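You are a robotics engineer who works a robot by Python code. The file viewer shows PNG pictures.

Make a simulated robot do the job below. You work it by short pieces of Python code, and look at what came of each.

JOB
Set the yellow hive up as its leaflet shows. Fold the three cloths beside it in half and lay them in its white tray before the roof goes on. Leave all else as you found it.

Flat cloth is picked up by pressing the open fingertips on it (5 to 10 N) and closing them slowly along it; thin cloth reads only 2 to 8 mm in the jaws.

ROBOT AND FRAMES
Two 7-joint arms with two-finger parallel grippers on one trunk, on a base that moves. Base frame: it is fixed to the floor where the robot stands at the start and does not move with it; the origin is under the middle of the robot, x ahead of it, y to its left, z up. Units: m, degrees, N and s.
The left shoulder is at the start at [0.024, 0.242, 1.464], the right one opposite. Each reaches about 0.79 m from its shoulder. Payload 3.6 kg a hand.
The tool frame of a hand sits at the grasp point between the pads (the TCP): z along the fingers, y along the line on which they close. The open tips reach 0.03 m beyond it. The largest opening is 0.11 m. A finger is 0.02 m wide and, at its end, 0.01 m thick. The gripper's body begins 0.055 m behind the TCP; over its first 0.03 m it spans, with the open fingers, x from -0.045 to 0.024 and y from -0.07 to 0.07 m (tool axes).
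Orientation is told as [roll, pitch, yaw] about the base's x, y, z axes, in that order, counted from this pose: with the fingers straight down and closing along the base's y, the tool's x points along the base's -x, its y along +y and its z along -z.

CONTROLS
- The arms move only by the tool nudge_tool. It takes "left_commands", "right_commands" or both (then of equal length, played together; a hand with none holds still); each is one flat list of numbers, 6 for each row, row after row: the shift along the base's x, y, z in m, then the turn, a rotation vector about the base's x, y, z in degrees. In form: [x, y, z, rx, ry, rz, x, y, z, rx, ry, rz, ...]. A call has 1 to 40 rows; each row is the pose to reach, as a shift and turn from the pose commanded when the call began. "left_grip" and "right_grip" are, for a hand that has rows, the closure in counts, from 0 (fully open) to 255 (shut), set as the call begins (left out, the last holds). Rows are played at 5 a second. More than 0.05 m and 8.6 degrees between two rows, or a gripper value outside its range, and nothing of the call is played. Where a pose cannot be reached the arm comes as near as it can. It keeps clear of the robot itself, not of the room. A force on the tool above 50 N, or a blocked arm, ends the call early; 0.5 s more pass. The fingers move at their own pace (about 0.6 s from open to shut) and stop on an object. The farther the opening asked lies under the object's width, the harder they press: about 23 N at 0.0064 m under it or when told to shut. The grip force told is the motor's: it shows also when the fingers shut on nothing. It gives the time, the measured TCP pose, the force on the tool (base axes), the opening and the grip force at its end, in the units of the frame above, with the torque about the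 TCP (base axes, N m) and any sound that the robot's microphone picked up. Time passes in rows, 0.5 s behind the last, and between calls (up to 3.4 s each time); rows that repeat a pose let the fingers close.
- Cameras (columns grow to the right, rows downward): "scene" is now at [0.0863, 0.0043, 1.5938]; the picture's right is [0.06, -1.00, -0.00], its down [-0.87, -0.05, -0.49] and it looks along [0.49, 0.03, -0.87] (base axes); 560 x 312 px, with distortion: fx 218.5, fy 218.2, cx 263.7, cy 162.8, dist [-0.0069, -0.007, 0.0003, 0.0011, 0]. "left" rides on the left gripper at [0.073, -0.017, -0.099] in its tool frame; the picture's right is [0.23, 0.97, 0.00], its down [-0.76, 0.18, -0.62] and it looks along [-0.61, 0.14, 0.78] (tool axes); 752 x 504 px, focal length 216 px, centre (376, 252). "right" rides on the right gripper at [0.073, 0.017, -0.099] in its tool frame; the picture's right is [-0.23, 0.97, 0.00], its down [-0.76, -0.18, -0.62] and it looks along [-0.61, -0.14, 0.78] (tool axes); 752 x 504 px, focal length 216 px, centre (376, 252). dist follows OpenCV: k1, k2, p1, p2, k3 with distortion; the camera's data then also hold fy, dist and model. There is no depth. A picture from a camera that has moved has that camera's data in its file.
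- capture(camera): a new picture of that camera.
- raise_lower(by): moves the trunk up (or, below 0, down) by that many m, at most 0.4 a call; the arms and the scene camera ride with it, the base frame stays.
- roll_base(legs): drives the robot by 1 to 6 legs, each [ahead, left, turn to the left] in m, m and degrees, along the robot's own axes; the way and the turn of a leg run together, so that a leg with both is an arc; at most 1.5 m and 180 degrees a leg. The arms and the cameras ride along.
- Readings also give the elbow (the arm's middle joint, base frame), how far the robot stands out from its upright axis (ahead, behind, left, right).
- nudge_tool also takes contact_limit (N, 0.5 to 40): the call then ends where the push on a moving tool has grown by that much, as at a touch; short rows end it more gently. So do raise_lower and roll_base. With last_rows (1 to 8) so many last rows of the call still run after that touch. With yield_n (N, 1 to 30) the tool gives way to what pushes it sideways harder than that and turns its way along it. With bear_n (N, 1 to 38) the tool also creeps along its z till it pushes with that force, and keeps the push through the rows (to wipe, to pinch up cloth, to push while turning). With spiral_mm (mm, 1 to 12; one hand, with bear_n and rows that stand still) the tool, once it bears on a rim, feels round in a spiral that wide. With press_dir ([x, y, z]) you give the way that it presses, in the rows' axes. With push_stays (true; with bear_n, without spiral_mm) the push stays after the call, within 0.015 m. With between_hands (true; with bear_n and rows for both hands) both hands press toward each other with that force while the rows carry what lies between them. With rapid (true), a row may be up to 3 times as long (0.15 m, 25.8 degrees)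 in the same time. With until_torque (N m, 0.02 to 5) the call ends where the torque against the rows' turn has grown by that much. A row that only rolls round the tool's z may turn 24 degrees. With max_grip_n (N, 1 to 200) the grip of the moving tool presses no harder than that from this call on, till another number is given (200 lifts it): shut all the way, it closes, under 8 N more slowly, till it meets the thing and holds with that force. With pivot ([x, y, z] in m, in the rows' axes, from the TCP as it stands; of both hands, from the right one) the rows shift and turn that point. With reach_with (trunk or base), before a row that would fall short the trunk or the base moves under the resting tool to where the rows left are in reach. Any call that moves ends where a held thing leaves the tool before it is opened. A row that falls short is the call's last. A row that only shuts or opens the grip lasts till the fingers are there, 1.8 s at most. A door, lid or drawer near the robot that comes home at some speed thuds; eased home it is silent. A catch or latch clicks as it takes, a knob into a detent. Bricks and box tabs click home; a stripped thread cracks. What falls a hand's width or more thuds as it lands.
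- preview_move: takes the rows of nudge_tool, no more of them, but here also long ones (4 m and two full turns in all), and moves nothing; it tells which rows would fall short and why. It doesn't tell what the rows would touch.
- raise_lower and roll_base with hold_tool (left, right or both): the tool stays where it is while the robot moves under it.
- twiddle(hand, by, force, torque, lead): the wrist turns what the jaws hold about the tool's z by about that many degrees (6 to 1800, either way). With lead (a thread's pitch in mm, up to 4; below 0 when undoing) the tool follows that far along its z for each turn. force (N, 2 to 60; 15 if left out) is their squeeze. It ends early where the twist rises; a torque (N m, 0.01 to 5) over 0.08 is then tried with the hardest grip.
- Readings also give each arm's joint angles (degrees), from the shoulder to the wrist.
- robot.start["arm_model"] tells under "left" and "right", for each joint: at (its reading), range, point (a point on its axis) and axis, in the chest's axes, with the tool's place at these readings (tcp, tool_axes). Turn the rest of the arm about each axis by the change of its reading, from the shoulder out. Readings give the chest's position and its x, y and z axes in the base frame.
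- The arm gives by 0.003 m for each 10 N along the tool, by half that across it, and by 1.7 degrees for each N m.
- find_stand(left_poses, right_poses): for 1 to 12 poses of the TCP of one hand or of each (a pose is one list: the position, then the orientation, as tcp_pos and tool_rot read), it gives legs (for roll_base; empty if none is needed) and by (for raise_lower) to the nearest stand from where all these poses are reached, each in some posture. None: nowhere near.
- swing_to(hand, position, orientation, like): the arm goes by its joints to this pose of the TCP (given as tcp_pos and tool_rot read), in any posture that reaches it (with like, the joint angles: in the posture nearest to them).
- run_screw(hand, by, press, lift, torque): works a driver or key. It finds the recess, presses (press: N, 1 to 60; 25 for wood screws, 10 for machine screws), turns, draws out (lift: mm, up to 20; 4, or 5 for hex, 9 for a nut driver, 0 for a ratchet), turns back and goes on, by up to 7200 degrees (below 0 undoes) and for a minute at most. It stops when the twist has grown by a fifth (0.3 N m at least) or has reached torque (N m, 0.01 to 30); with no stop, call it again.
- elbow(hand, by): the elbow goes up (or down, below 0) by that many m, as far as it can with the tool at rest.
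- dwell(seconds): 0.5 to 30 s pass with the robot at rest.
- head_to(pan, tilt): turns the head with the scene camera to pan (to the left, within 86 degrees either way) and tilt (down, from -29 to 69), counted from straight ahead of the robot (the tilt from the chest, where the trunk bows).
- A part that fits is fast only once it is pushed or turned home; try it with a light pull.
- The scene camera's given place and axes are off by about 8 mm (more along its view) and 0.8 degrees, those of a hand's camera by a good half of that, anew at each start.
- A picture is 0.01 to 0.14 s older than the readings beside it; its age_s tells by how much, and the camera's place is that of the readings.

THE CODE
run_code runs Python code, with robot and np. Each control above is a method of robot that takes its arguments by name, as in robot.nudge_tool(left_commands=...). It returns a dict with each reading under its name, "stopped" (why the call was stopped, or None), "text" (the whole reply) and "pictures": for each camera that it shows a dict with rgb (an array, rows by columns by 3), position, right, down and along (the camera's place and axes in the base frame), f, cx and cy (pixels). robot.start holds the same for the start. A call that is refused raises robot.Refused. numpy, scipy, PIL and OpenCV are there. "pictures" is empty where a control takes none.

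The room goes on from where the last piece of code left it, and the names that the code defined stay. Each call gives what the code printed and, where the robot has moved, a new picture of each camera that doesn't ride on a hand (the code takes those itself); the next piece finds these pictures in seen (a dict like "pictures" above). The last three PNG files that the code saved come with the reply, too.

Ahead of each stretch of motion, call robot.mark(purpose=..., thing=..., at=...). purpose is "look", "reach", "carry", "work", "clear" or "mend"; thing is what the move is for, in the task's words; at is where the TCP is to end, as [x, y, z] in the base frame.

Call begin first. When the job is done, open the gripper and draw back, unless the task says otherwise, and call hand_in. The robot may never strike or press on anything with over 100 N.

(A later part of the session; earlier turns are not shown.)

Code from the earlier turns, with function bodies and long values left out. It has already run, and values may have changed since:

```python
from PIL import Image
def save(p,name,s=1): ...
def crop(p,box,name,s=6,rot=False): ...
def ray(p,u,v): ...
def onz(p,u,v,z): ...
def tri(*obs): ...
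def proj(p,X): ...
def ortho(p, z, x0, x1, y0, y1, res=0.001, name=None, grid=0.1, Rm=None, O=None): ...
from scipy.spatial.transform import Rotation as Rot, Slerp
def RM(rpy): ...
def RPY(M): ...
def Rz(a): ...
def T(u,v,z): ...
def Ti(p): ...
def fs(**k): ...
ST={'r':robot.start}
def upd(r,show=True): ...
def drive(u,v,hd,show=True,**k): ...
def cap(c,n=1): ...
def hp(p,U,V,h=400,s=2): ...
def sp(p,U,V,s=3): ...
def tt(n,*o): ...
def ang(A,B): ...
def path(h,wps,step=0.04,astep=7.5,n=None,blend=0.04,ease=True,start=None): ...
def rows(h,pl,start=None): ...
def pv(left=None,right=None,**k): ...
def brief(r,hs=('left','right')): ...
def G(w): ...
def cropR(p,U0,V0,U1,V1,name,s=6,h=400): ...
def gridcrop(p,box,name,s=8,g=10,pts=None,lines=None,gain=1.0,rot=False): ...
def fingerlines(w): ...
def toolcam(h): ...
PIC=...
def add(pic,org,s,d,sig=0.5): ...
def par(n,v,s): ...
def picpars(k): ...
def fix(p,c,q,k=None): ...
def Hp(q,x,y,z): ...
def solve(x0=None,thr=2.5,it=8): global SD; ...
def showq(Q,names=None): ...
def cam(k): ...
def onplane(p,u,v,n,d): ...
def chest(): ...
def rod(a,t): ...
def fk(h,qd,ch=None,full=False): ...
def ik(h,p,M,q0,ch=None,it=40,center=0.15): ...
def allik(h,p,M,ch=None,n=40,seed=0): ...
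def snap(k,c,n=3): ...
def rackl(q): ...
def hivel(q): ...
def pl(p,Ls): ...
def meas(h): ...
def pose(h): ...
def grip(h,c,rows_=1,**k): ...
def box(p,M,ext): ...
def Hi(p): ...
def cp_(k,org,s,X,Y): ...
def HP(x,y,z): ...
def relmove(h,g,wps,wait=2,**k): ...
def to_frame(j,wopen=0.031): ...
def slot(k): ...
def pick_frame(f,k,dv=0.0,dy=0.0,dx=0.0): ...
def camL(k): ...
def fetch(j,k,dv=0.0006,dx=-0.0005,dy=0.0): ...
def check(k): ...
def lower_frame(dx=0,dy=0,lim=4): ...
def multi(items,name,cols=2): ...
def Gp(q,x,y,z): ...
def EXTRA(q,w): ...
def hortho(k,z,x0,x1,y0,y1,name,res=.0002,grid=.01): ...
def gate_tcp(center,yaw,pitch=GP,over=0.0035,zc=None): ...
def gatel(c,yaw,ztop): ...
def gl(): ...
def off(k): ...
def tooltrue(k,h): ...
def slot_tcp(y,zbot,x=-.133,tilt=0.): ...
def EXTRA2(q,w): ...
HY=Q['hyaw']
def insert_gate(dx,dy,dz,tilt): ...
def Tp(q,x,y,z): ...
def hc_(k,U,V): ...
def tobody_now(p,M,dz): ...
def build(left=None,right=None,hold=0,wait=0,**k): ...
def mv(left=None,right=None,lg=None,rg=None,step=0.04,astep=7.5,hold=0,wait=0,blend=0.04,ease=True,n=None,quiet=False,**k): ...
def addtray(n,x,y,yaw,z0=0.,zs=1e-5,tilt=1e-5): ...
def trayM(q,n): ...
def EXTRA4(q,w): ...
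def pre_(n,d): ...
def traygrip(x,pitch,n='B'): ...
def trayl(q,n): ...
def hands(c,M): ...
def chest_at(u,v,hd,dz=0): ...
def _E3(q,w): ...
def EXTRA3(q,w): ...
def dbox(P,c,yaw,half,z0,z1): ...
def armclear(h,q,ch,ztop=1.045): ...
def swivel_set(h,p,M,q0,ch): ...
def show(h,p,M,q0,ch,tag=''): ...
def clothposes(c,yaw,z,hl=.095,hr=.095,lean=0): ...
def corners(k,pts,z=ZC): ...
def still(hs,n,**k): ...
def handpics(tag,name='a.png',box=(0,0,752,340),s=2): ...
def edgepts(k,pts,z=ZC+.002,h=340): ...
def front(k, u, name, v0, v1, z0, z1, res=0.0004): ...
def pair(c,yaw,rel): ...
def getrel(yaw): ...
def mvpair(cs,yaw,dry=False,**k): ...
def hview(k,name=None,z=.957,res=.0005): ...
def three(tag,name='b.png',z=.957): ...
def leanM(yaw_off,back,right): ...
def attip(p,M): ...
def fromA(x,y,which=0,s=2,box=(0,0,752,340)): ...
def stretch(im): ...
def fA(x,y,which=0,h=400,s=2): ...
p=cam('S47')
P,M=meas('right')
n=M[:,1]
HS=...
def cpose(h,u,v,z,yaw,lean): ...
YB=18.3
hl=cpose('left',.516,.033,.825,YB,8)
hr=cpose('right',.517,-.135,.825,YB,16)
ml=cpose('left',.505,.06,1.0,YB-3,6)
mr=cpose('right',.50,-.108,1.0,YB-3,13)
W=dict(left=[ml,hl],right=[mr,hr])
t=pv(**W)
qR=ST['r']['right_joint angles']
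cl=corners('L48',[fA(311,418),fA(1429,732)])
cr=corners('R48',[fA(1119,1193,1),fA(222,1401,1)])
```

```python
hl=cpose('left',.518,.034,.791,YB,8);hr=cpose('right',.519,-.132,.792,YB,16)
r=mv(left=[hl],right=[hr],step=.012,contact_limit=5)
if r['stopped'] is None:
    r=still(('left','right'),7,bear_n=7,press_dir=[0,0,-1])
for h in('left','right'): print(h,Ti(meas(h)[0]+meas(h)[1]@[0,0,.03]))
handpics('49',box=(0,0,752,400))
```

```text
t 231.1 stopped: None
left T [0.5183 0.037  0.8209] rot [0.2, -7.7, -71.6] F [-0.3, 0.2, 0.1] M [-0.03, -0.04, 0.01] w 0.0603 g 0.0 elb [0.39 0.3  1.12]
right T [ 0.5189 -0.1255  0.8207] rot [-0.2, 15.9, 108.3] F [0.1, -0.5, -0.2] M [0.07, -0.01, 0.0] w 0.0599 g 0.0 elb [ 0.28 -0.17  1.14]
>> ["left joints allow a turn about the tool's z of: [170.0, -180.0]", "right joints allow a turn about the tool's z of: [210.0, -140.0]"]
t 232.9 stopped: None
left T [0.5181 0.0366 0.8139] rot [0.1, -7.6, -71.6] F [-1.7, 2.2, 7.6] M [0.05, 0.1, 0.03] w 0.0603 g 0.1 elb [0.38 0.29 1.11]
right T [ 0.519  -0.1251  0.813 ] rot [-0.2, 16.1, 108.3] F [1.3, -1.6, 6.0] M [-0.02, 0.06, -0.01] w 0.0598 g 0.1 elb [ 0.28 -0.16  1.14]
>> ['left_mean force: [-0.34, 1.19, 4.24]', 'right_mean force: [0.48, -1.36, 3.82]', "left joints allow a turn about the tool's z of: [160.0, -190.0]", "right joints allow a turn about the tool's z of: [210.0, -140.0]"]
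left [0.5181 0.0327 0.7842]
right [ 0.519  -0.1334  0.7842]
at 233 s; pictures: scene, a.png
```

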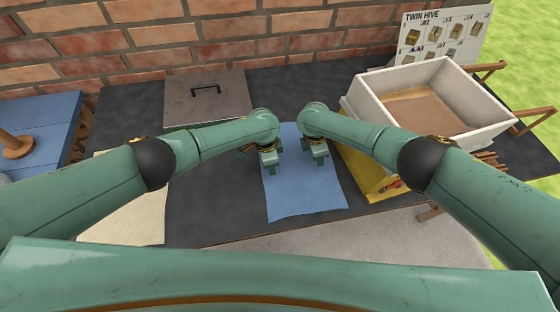

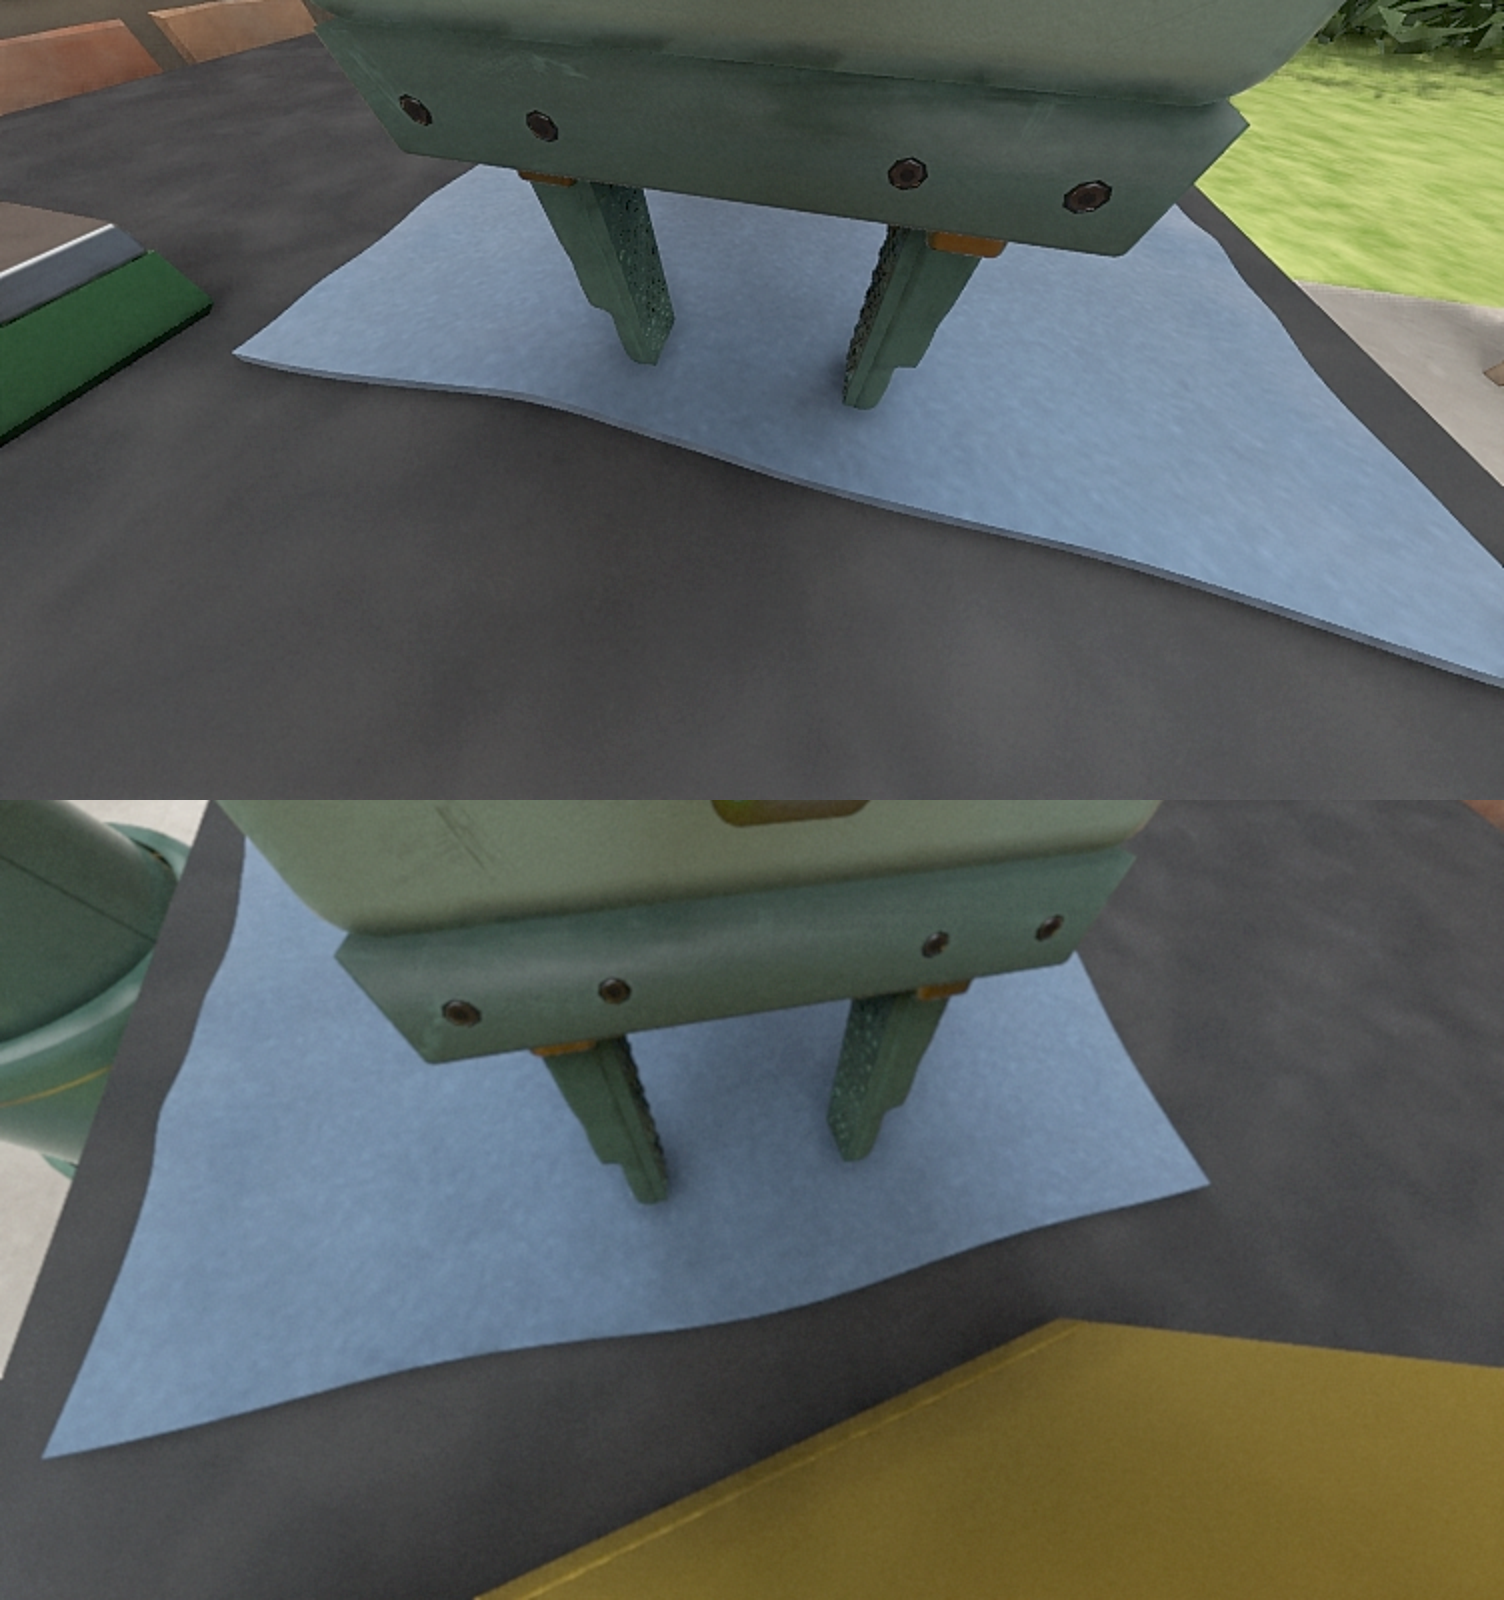

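```python
robot.mark(purpose='work',thing='blue cloth: pinch up its midline',at=[float(x) for x in meas('left')[0]])
r=still(('left','right'),9,bear_n=7,press_dir=[0,0,-1],left_grip=255,right_grip=255,max_grip_n=20)
handpics('50',box=(0,0,752,400))
```

```text
t 236.2 stopped: None
left T [0.5175 0.0357 0.8141] rot [0.1, -8.2, -71.6] F [0.7, -2.0, 6.4] M [-0.1, -0.04, 0.04] w 0.0063 g 18.9 elb [0.38 0.29 1.11]
right T [ 0.519  -0.1242  0.8126] rot [-0.1, 15.9, 108.5] F [-2.6, 0.3, 9.2] M [-0.02, 0.14, -0.01] w 0.0071 g 19.1 elb [ 0.28 -0.16  1.14]
>> ['left_mean force: [0.01, -1.43, 6.96]', 'right_mean force: [-1.19, 0.47, 7.03]', "left joints allow a turn about the tool's z of: [160.0, -190.0]", "right joints allow a turn about the tool's z of: [210.0, -140.0]"]
at 236 s; pictures: scene, a.png
```

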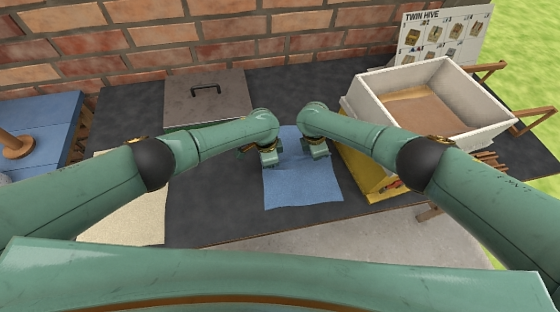

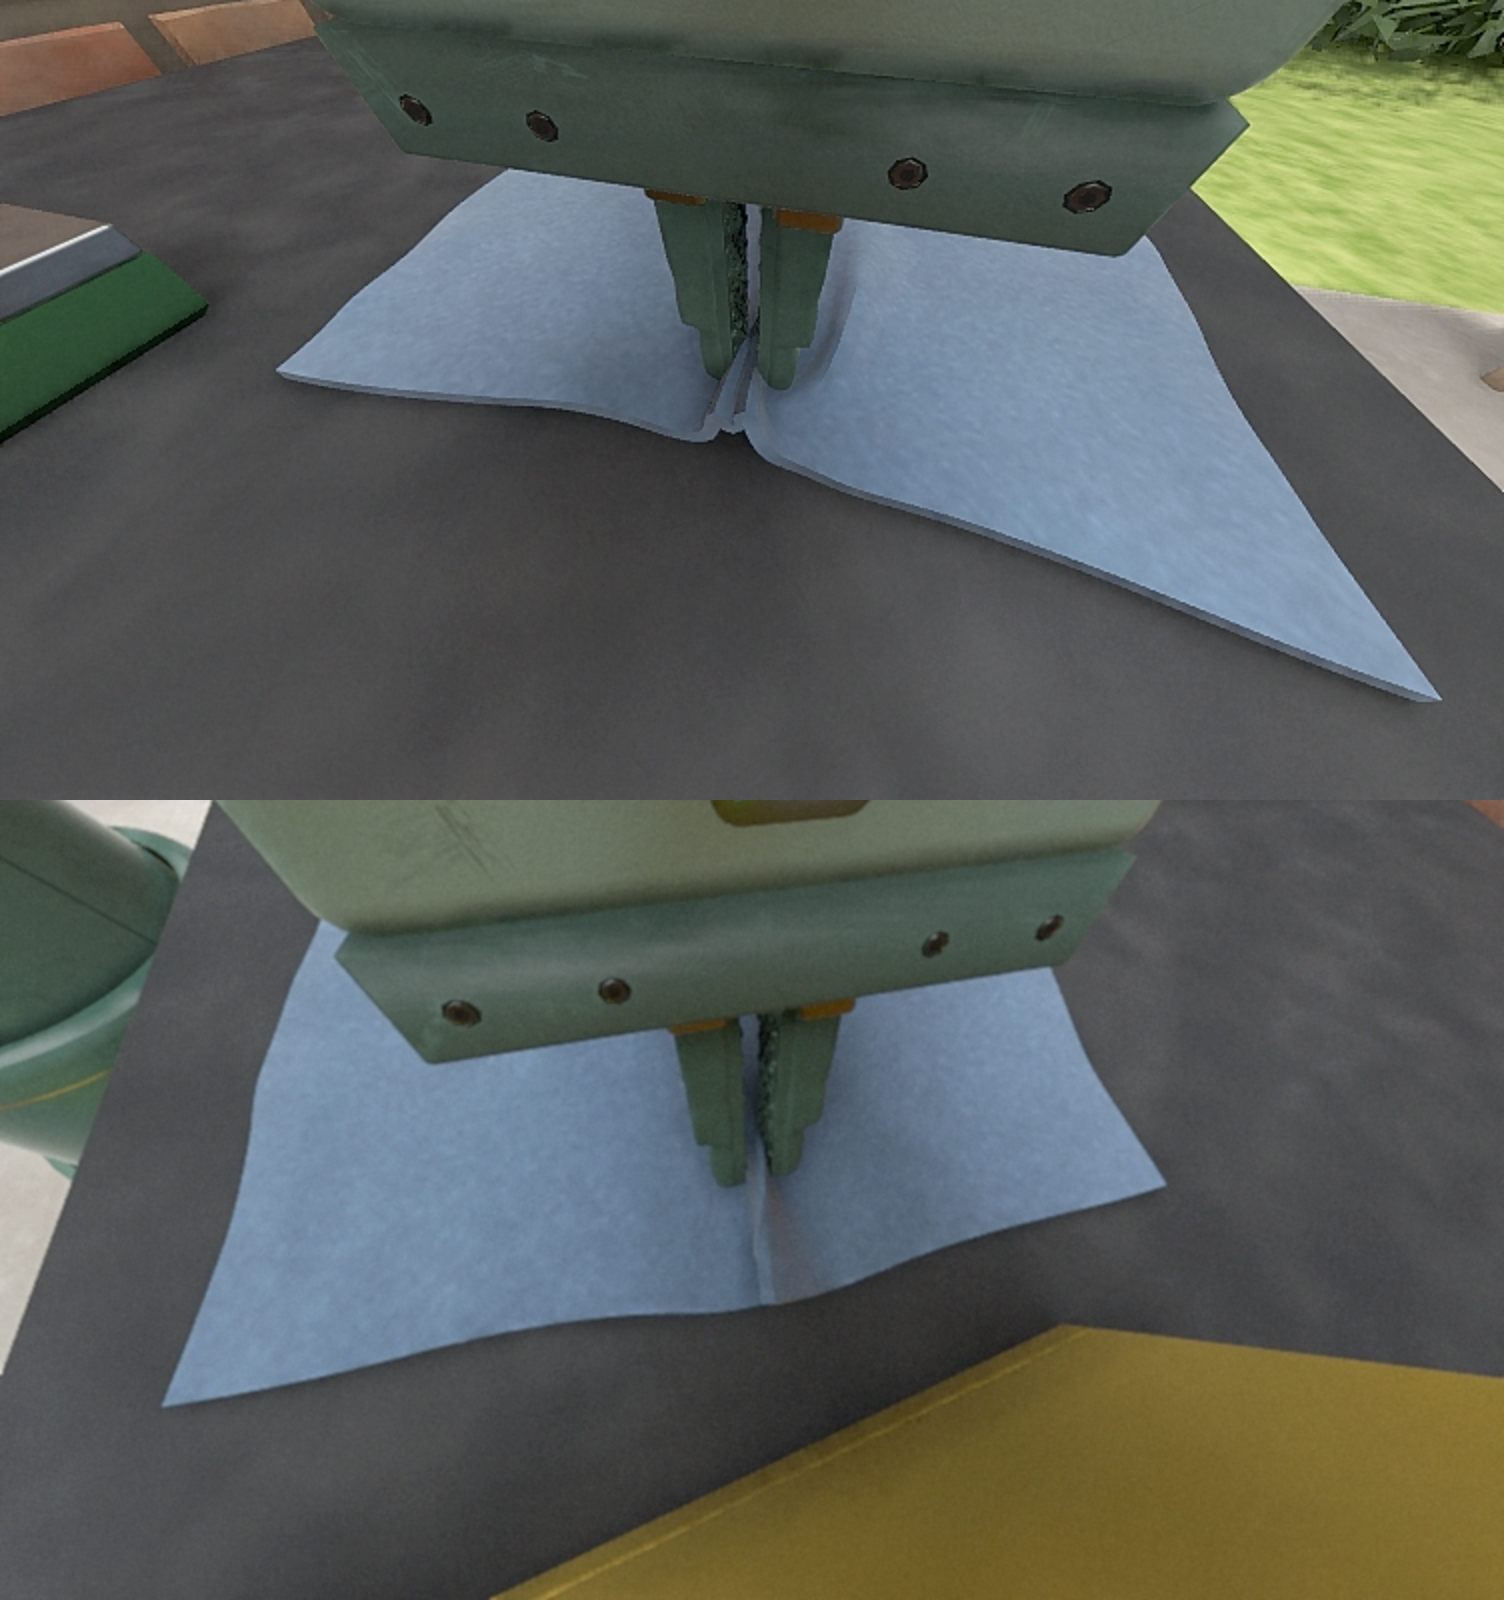

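```python
print(corners('L50',[fA(276,371),fA(1441,699)]),corners('R50',[fA(1166,1185,1),fA(163,1406,1)]))
def zoomtips(tag,name='b.png',box=(316,120,436,260),s=6):
    ims=[Image.fromarray(PIC[k+tag][1]['rgb']).crop(box).resize(((box[2]-box[0])*s,(box[3]-box[1])*s),Image.BICUBIC).rotate(180).point(lambda x:min(255,300*(x/255)**.8)) for k in'LR']
    a=Image.new('RGB',(ims[0].width*2,ims[0].height));a.paste(ims[0],(0,0));a.paste(ims[1],(ims[0].width,0));a.save(name)
zoomtips('50')
```

```text
[array([0.6649, 0.0705, 0.781 ]), array([0.3616, 0.0828, 0.781 ])] [array([ 0.667 , -0.1739,  0.781 ]), array([ 0.3481, -0.1634,  0.781 ])]
at 236 s; pictures: b.png
```

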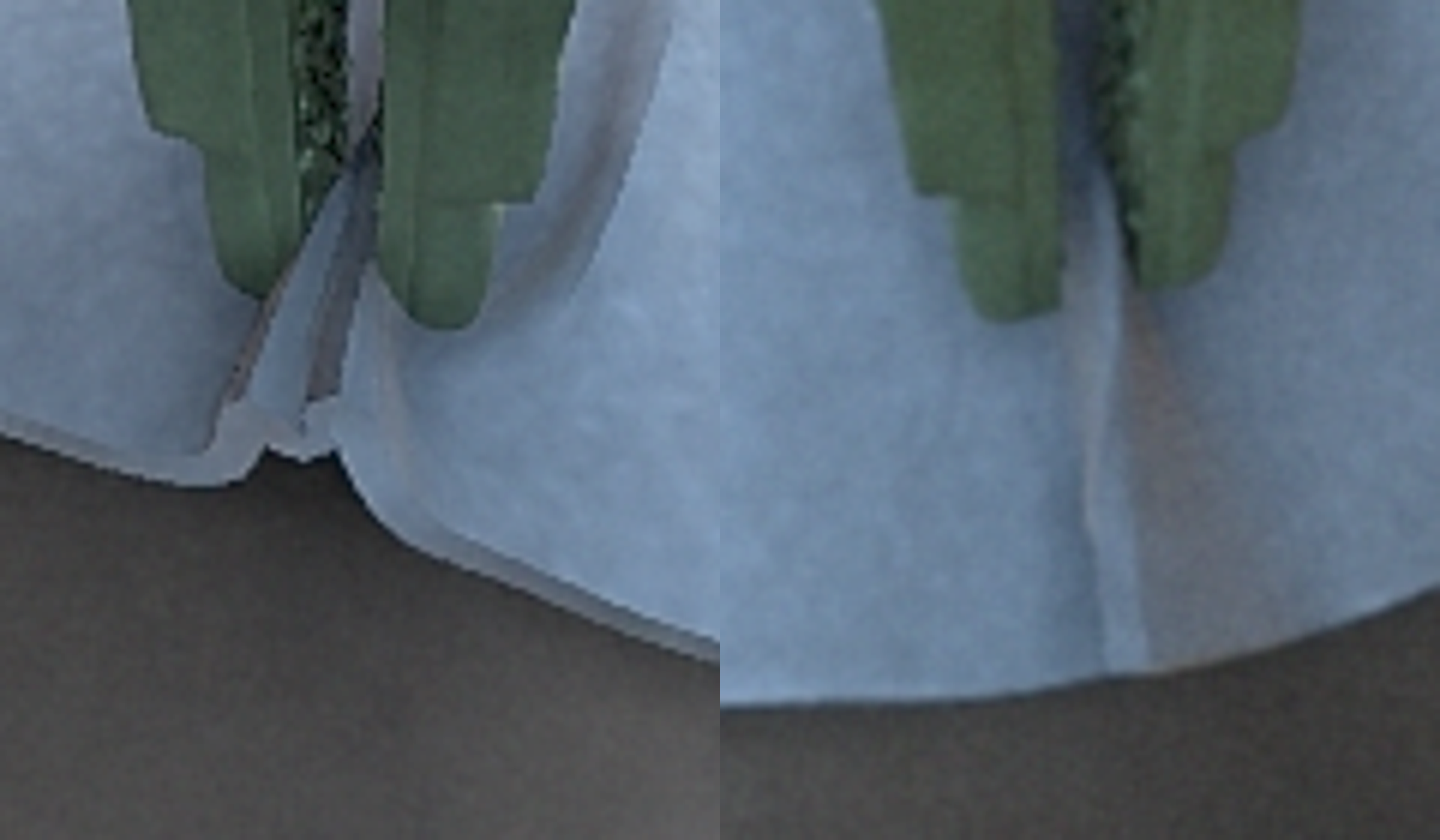

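```python
CMD={}
REL,c_=getrel(YB);print(Ti(c_),{h:REL[h][0] for h in REL})
cs=[c_+[0,0,.04],c_+Rz(19)@[0,.02,.2],c_+Rz(19)@[.03,.04,.47]]
robot.mark(purpose='work',thing='blue cloth: lift by its midline so it folds in half',at=[float(x) for x in pair(cs[-1],YB,REL)['left'][0]])
r=mvpair(cs,YB,step=.03,max_grip_n=200)
handpics('51',box=(0,0,752,400));snap('S51','scene');zoomtips('51')
```

```text
[ 0.5183 -0.0505  0.7841] {'left': array([-0.0018,  0.0862,  0.03  ]), 'right': array([ 0.0017, -0.0737,  0.0285])}
t 240.0 stopped: None
left T [0.5481 0.0774 1.2821] rot [0.1, -7.9, -71.6] F [0.5, -1.4, -0.1] M [-0.09, -0.04, 0.0] w 0.0062 g 18.9 elb [0.48 0.36 1.36]
right T [ 0.5495 -0.0845  1.28  ] rot [0.0, 15.9, 108.3] F [-0.7, 1.3, -0.5] M [0.08, 0.0, 0.0] w 0.0059 g 15.5 elb [ 0.32 -0.2   1.41]
>> ["left joints allow a turn about the tool's z of: [230.0, -170.0]", "right joints allow a turn about the tool's z of: [200.0, -190.0]"]
at 241 s; pictures: scene, a.png, b.png
```

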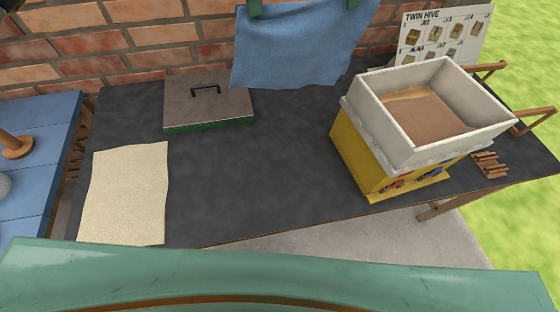

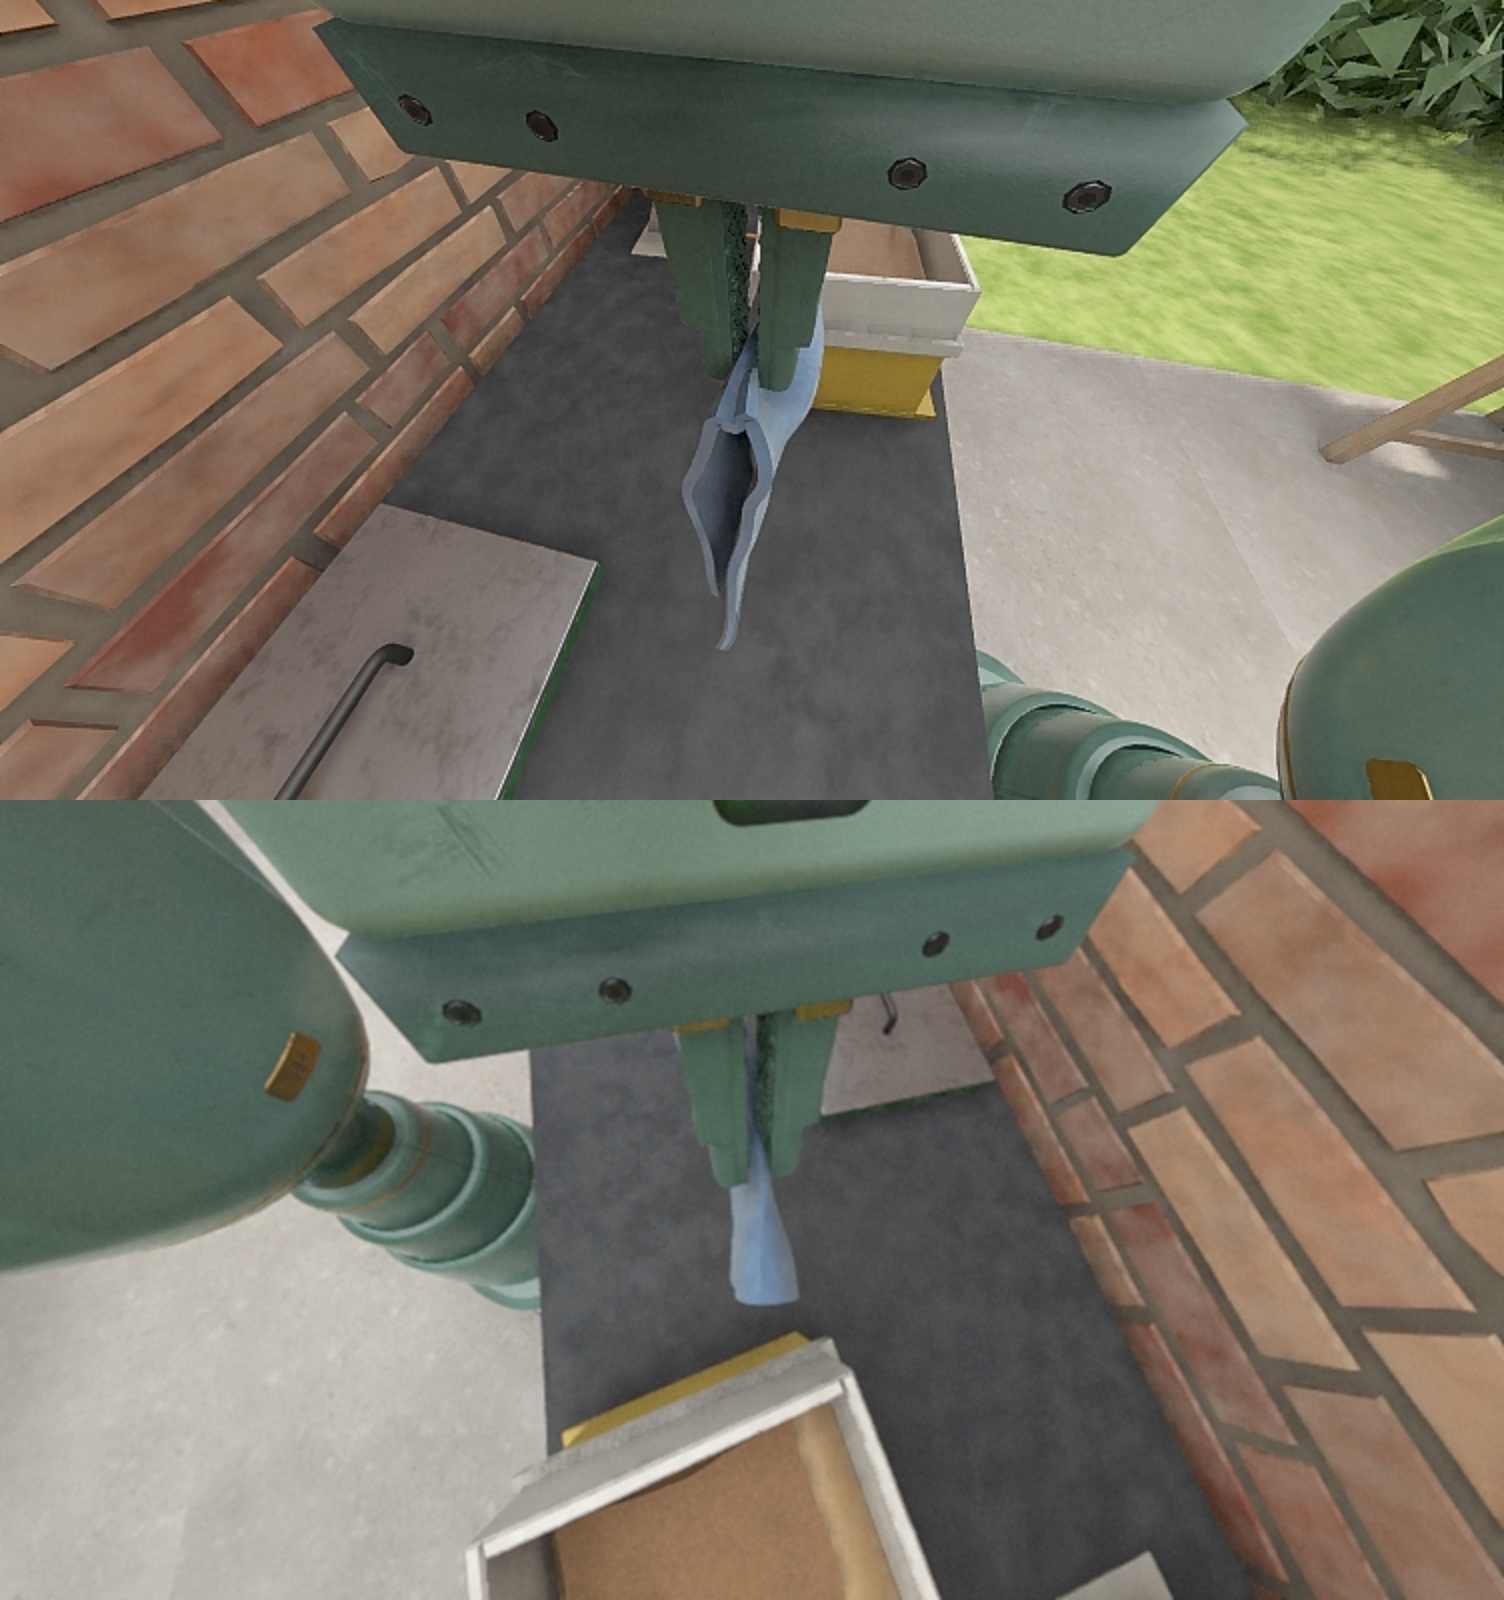

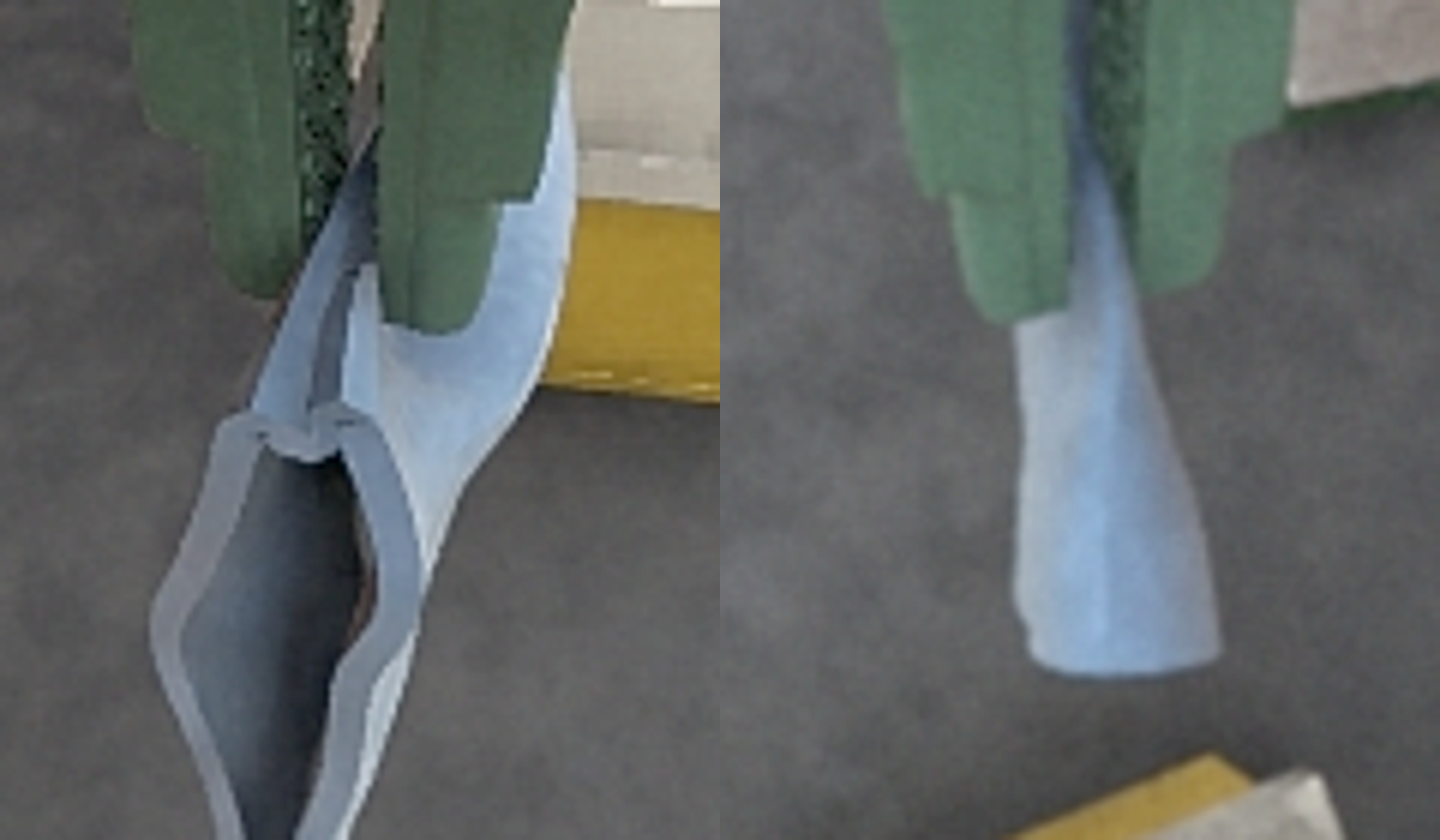

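```python
gridcrop(cam('S51'),(220,0,390,100),'a.png',9,10,gain=1.3)
REL,c_=getrel(YB);print(Ti(c_))
n=Rz(YB)@[1,0,0]
for uv in[(229,87),(332,87),(380,0),(237,5),(285,88)]:
    q=onplane(cam('S51'),*uv,n,n@c_);print(uv,Rz(YB).T@(q-c_))
q=tri([(cam('S51'),229,87),(cam('L51'),*fA(723,649))]);print(q)
```

```text
[ 0.5488 -0.0097  1.2518]
(229, 87) [-0.      0.1396 -0.1469]
(332, 87) [-0.     -0.1056 -0.1834]
(380, 0) [-0.     -0.1376  0.0013]
(237, 5) [-0.      0.1079  0.01  ]
(285, 88) [-0.      0.0129 -0.1688]
Traceback (most recent call last):
  File "code99", line 6, in <module>
    q=tri([(cam('S51'),229,87),(cam('L51'),*fA(723,649))]);print(q)
  File "code2", line 18, in tri
    for p,u,v in obs:
        ^^^^^
ValueError: not enough values to unpack (expected 3, got 2)
at 241 s; pictures: a.png
```

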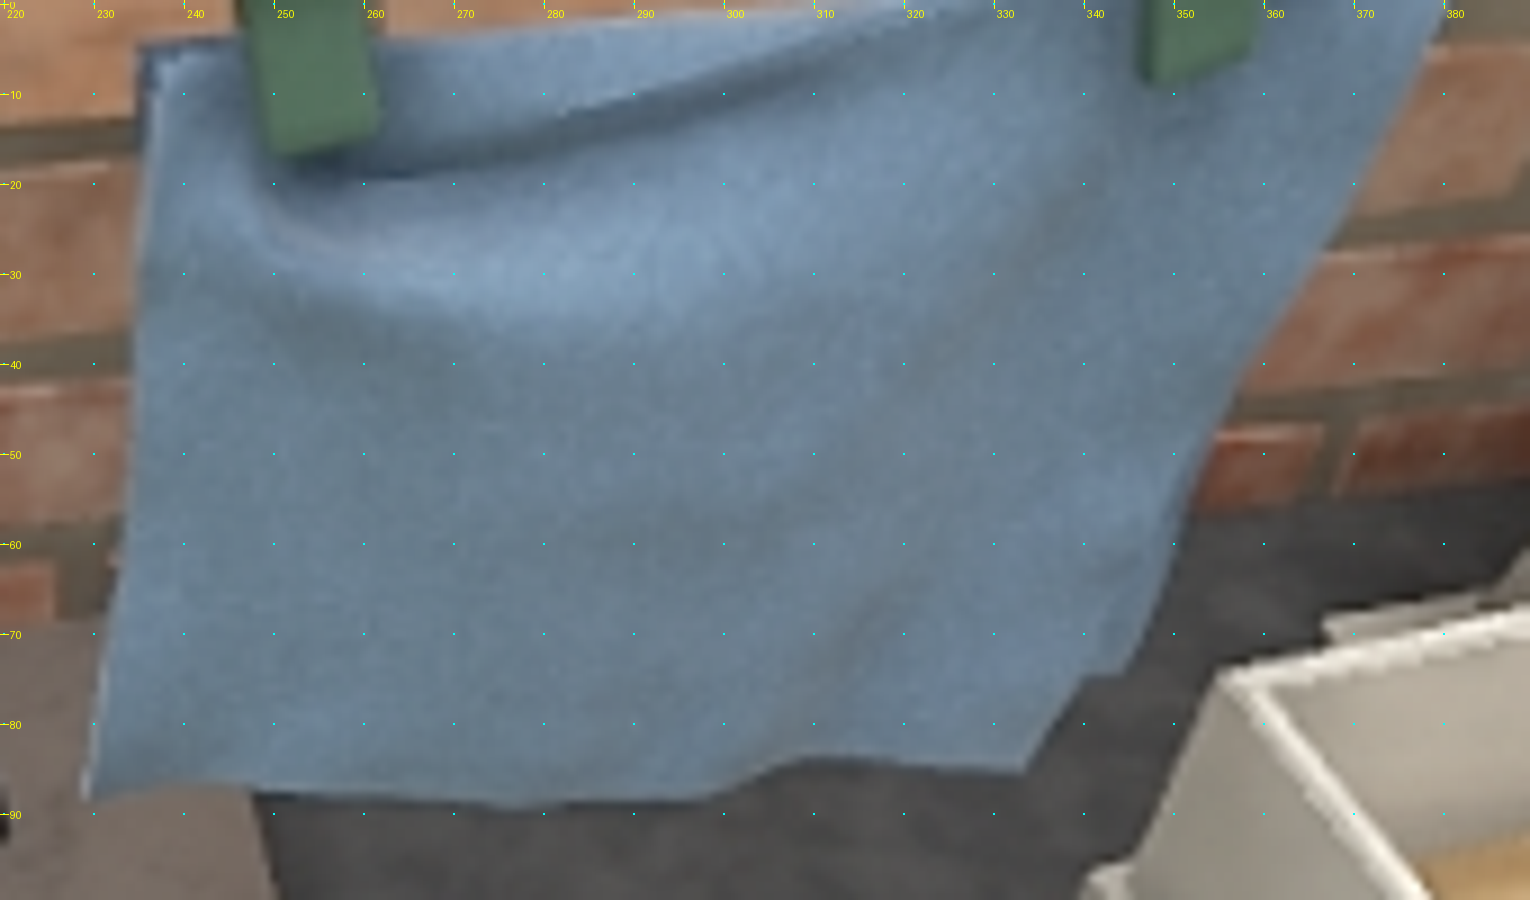

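```python
robot.mark(purpose='carry',thing='blue cloth to the white tray',at=[float(x) for x in pair(HP(-.069,0,.982),HY,REL)['left'][0]])
r=drive(.07,-.32,19,show=False);CMD={}
print(r['stopped'],r['left_gripper_width'],r['right_gripper_width'],Hi(getrel(HY)[1]))
r=mvpair([HP(.088,-.008,1.25),HP(.092,-.008,1.185)],HY,step=.02,astep=4)
handpics('52',box=(0,0,752,400));snap('S52','scene')
```

```text
None 0.006 0.0057 [0.0811 0.0113 1.2512]
t 247.2 stopped: None
left T [ 0.5771 -0.2905  1.2168] rot [0.3, -8.1, -64.3] F [-0.3, -0.6, 0.0] M [-0.01, -0.09, 0.08] w 0.006 g 18.1 elb [ 0.42 -0.04  1.32]
right T [ 0.5986 -0.4489  1.2162] rot [0.0, 15.8, 115.7] F [0.1, 0.6, -0.3] M [0.01, 0.07, 0.0] w 0.0057 g 15.7 elb [ 0.41 -0.62  1.38]
>> ["left joints allow a turn about the tool's z of: [220.0, -190.0]", "right joints allow a turn about the tool's z of: [200.0, -200.0]"]
at 248 s; pictures: scene, a.png
```

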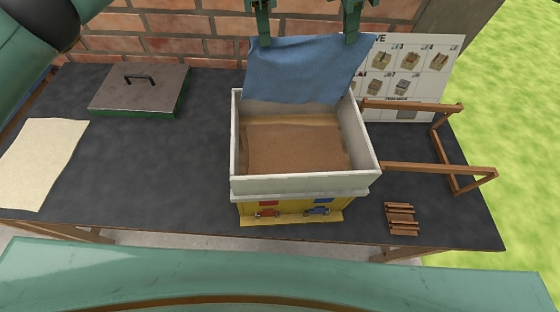

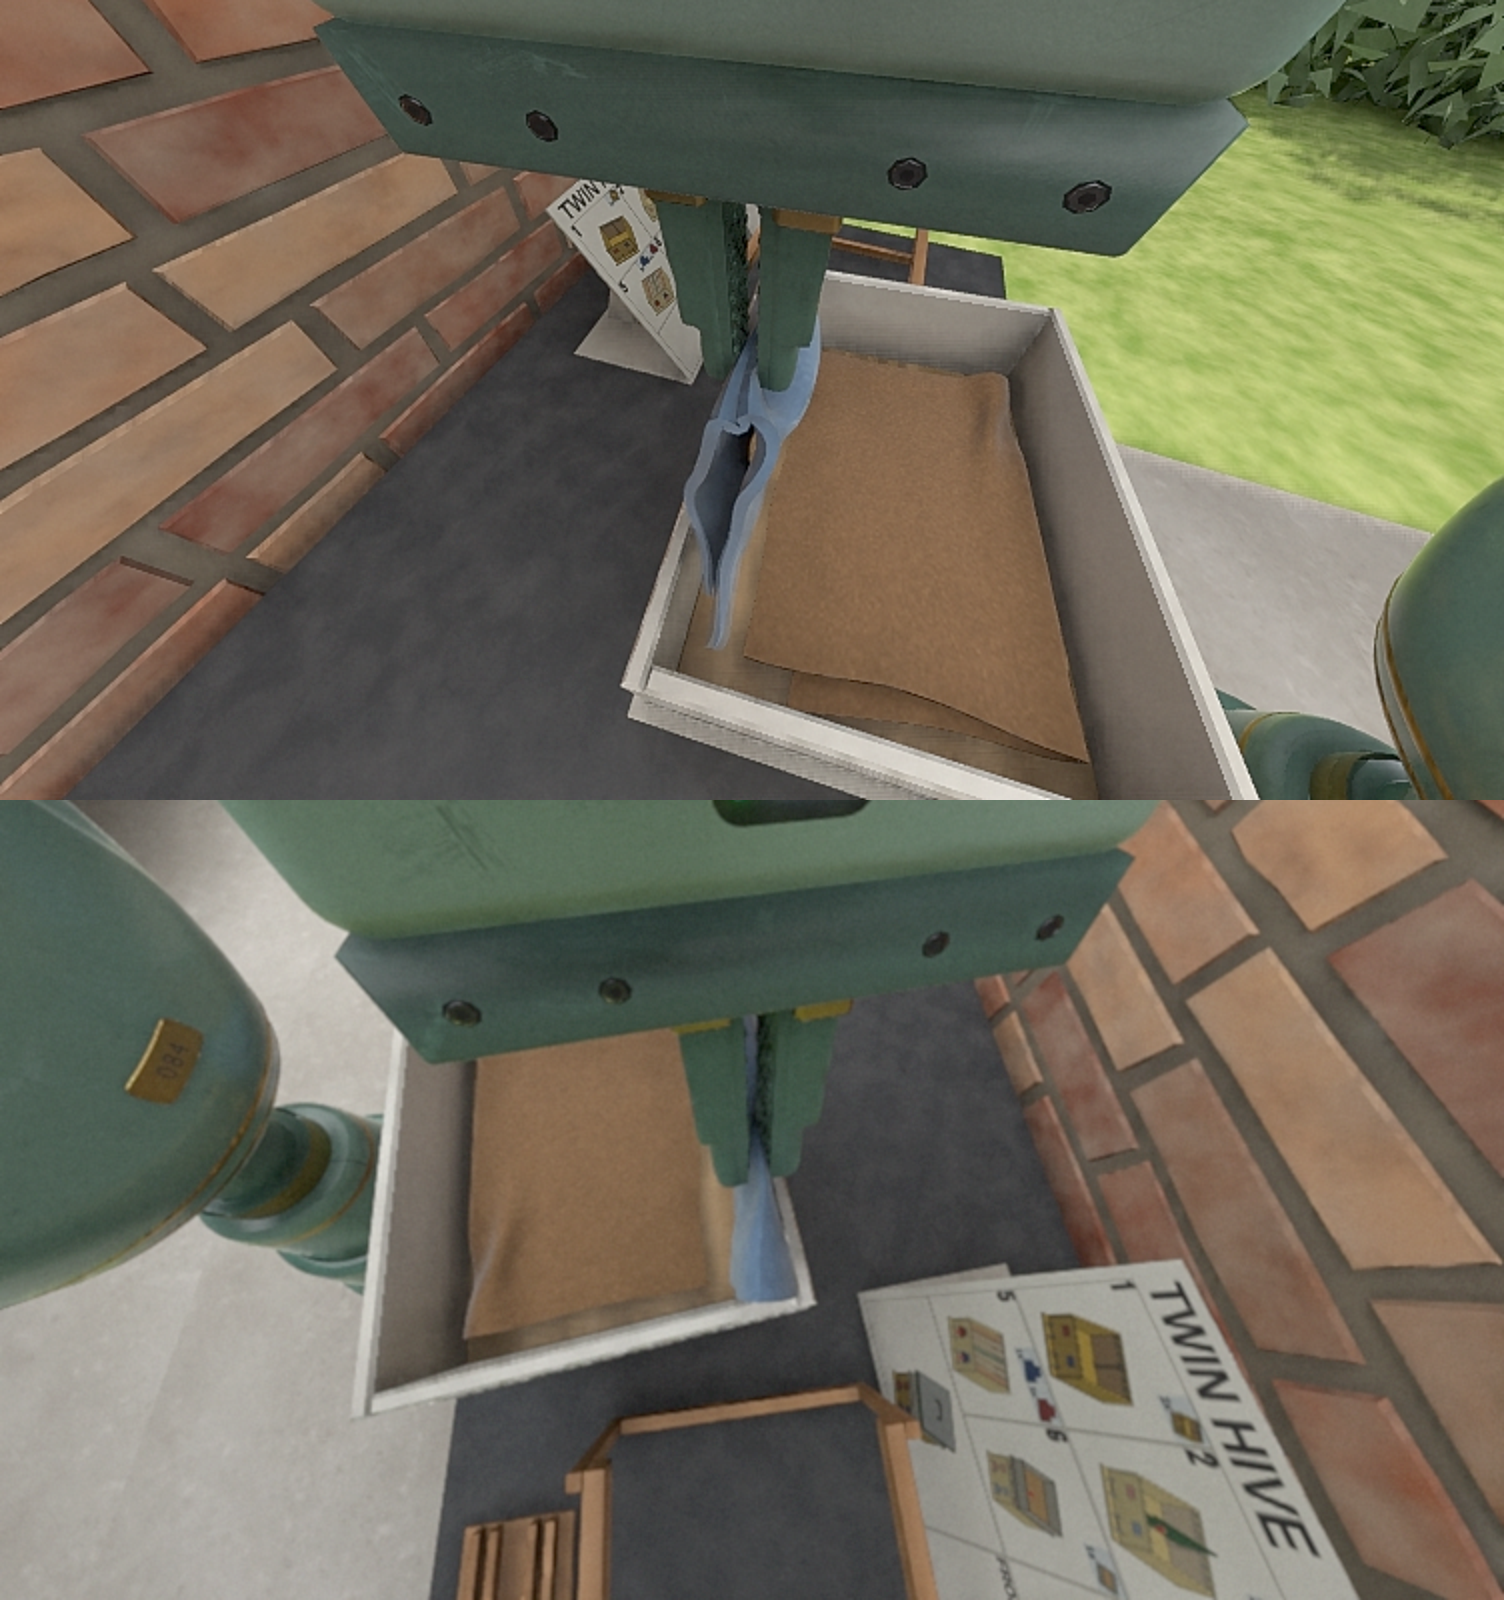

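```python
for k,w,pts in(('L52',0,[(621,685),(1055,308)]),('R52',1,[(816,1305),(352,1417)])):
    print(k,[Hi(onz(cam(k),*fA(x,y,w),1.043)) for x,y in pts])
n=Rz(HY)@[1,0,0];c_=getrel(HY)[1]
gridcrop(cam('S52'),(225,10,395,130),'a.png',8,10,gain=1.3)
print(Hi(c_))
```

```text
L52 [array([0.1266, 0.1535, 1.043 ]), array([-0.1289, -0.1557,  1.043 ])]
R52 [array([ 0.1295, -0.1516,  1.043 ]), array([-0.1285, -0.1483,  1.043 ])]
[ 0.0914 -0.0091  1.1872]
at 248 s; pictures: a.png
```

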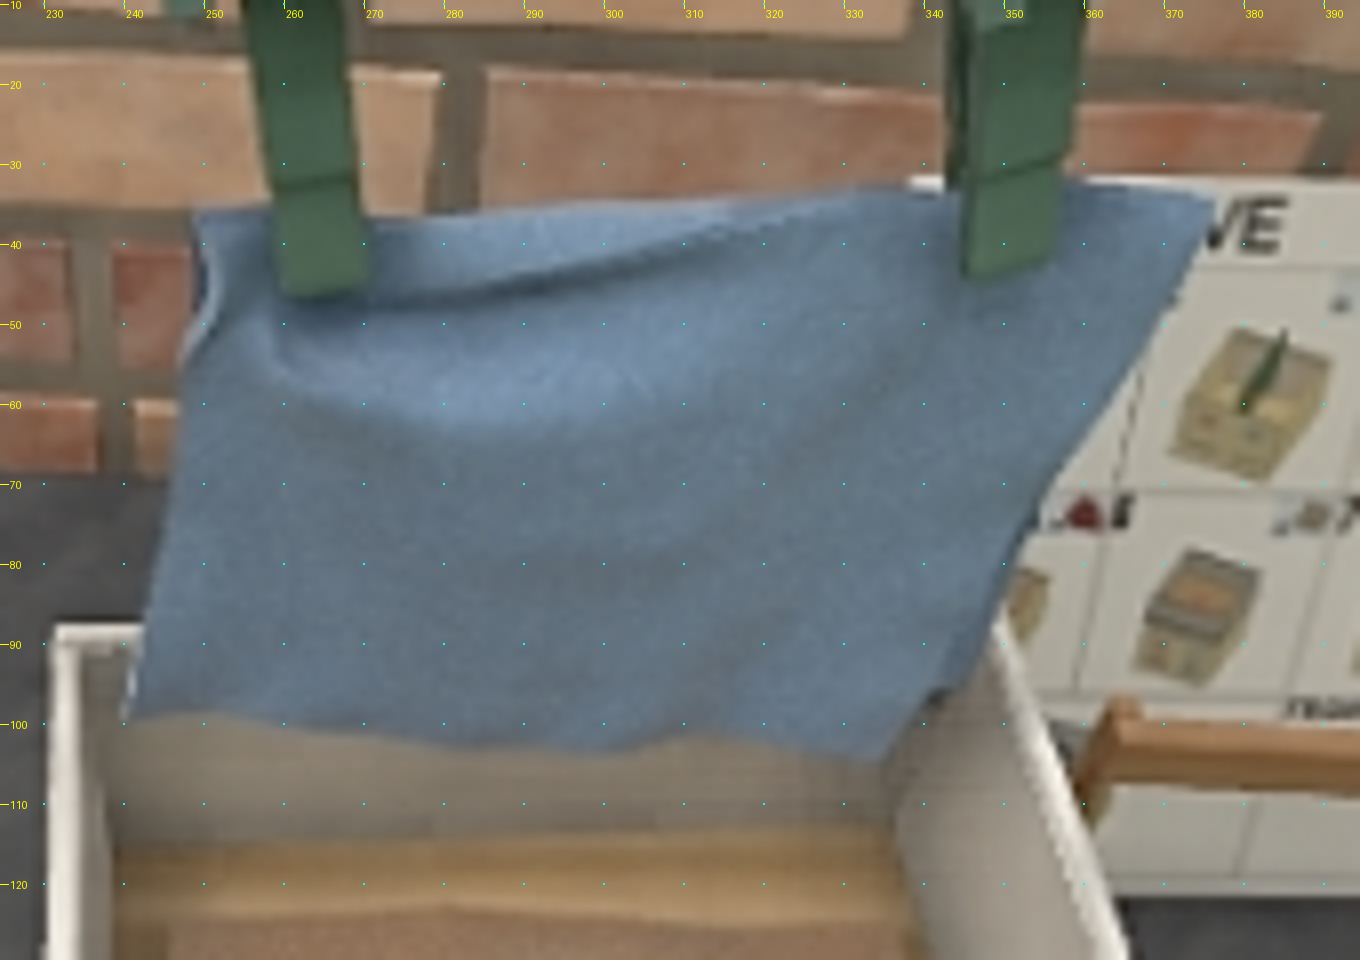

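```python
for uv in[(240,99.5),(334.5,104.5),(344.5,95),(376,35),(248.5,36)]:
    q=onplane(cam('S52'),*uv,n,n@c_);print(uv,Rz(HY).T@(q-c_),Hi(q))
print(Hi(tri([(cam('S52'),240,99.5),(cam('L52'),*fA(716,648))])[0]) if isinstance(tri([(cam('S52'),240,99.5),(cam('L52'),*fA(716,648))]),tuple) else Hi(tri([(cam('S52'),240,99.5),(cam('L52'),*fA(716,648))])))
```

```text
(240, 99.5) [ 0.      0.1403 -0.1469] [0.0913 0.1312 1.0403]
(334.5, 104.5) [-0.     -0.1064 -0.175 ] [ 0.0914 -0.1155  1.0122]
(344.5, 95) [ 0.     -0.1223 -0.1427] [ 0.0914 -0.1314  1.0446]
(376, 35) [ 0.     -0.1327  0.0091] [ 0.0914 -0.1418  1.1963]
(248.5, 36) [-0.      0.1119  0.0113] [0.0913 0.1029 1.1985]
Traceback (most recent call last):
  File "code102", line 3, in <module>
    print(Hi(tri([(cam('S52'),240,99.5),(cam('L52'),*fA(716,648))])[0]) if isinstance(tri([(cam('S52'),240,99.5),(cam('L52'),*fA(716,648))]),tuple) else Hi(tri([(cam('S52'),240,99.5),(cam('L52'),*fA(716,648))])))
                                                                                      ~~~^^^^^^^^^^^^^^^^^^^^^^^^^^^^^^^^^^^^^^^^^^^^^^^^^^^
  File "code2", line 18, in tri
    for p,u,v in obs:
        ^^^^^
ValueError: not enough values to unpack (expected 3, got 2)
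at 248 s; pictures: none, as the robot has not moved
```

```python
LAY2=[(.093,-.004,1.150),(.074,-.003,1.121),(.025,-.002,1.07),(-.025,.001,1.02),(-.051,.003,.994),(-.064,.003,.982)]
r=mvpair([HP(*q) for q in LAY2],HY,step=.015,blend=.015)
handpics('53',box=(0,0,752,400));snap('S53','scene')
```

```text
t 251.8 stopped: None
left T [ 0.4209 -0.2974  1.0147] rot [0.2, -8.2, -64.4] F [0.1, -0.5, 0.2] M [-0.02, -0.06, 0.06] w 0.006 g 18.0 elb [0.36 0.01 1.16]
right T [ 0.4421 -0.455   1.0129] rot [0.0, 15.9, 115.7] F [0.0, -0.1, 0.4] M [0.09, 0.06, 0.0] w 0.0057 g 15.2 elb [ 0.38 -0.68  1.26]
>> ["left joints allow a turn about the tool's z of: [210.0, -130.0]", "right joints allow a turn about the tool's z of: [150.0, -220.0]"]
at 252 s; pictures: scene, a.png
```

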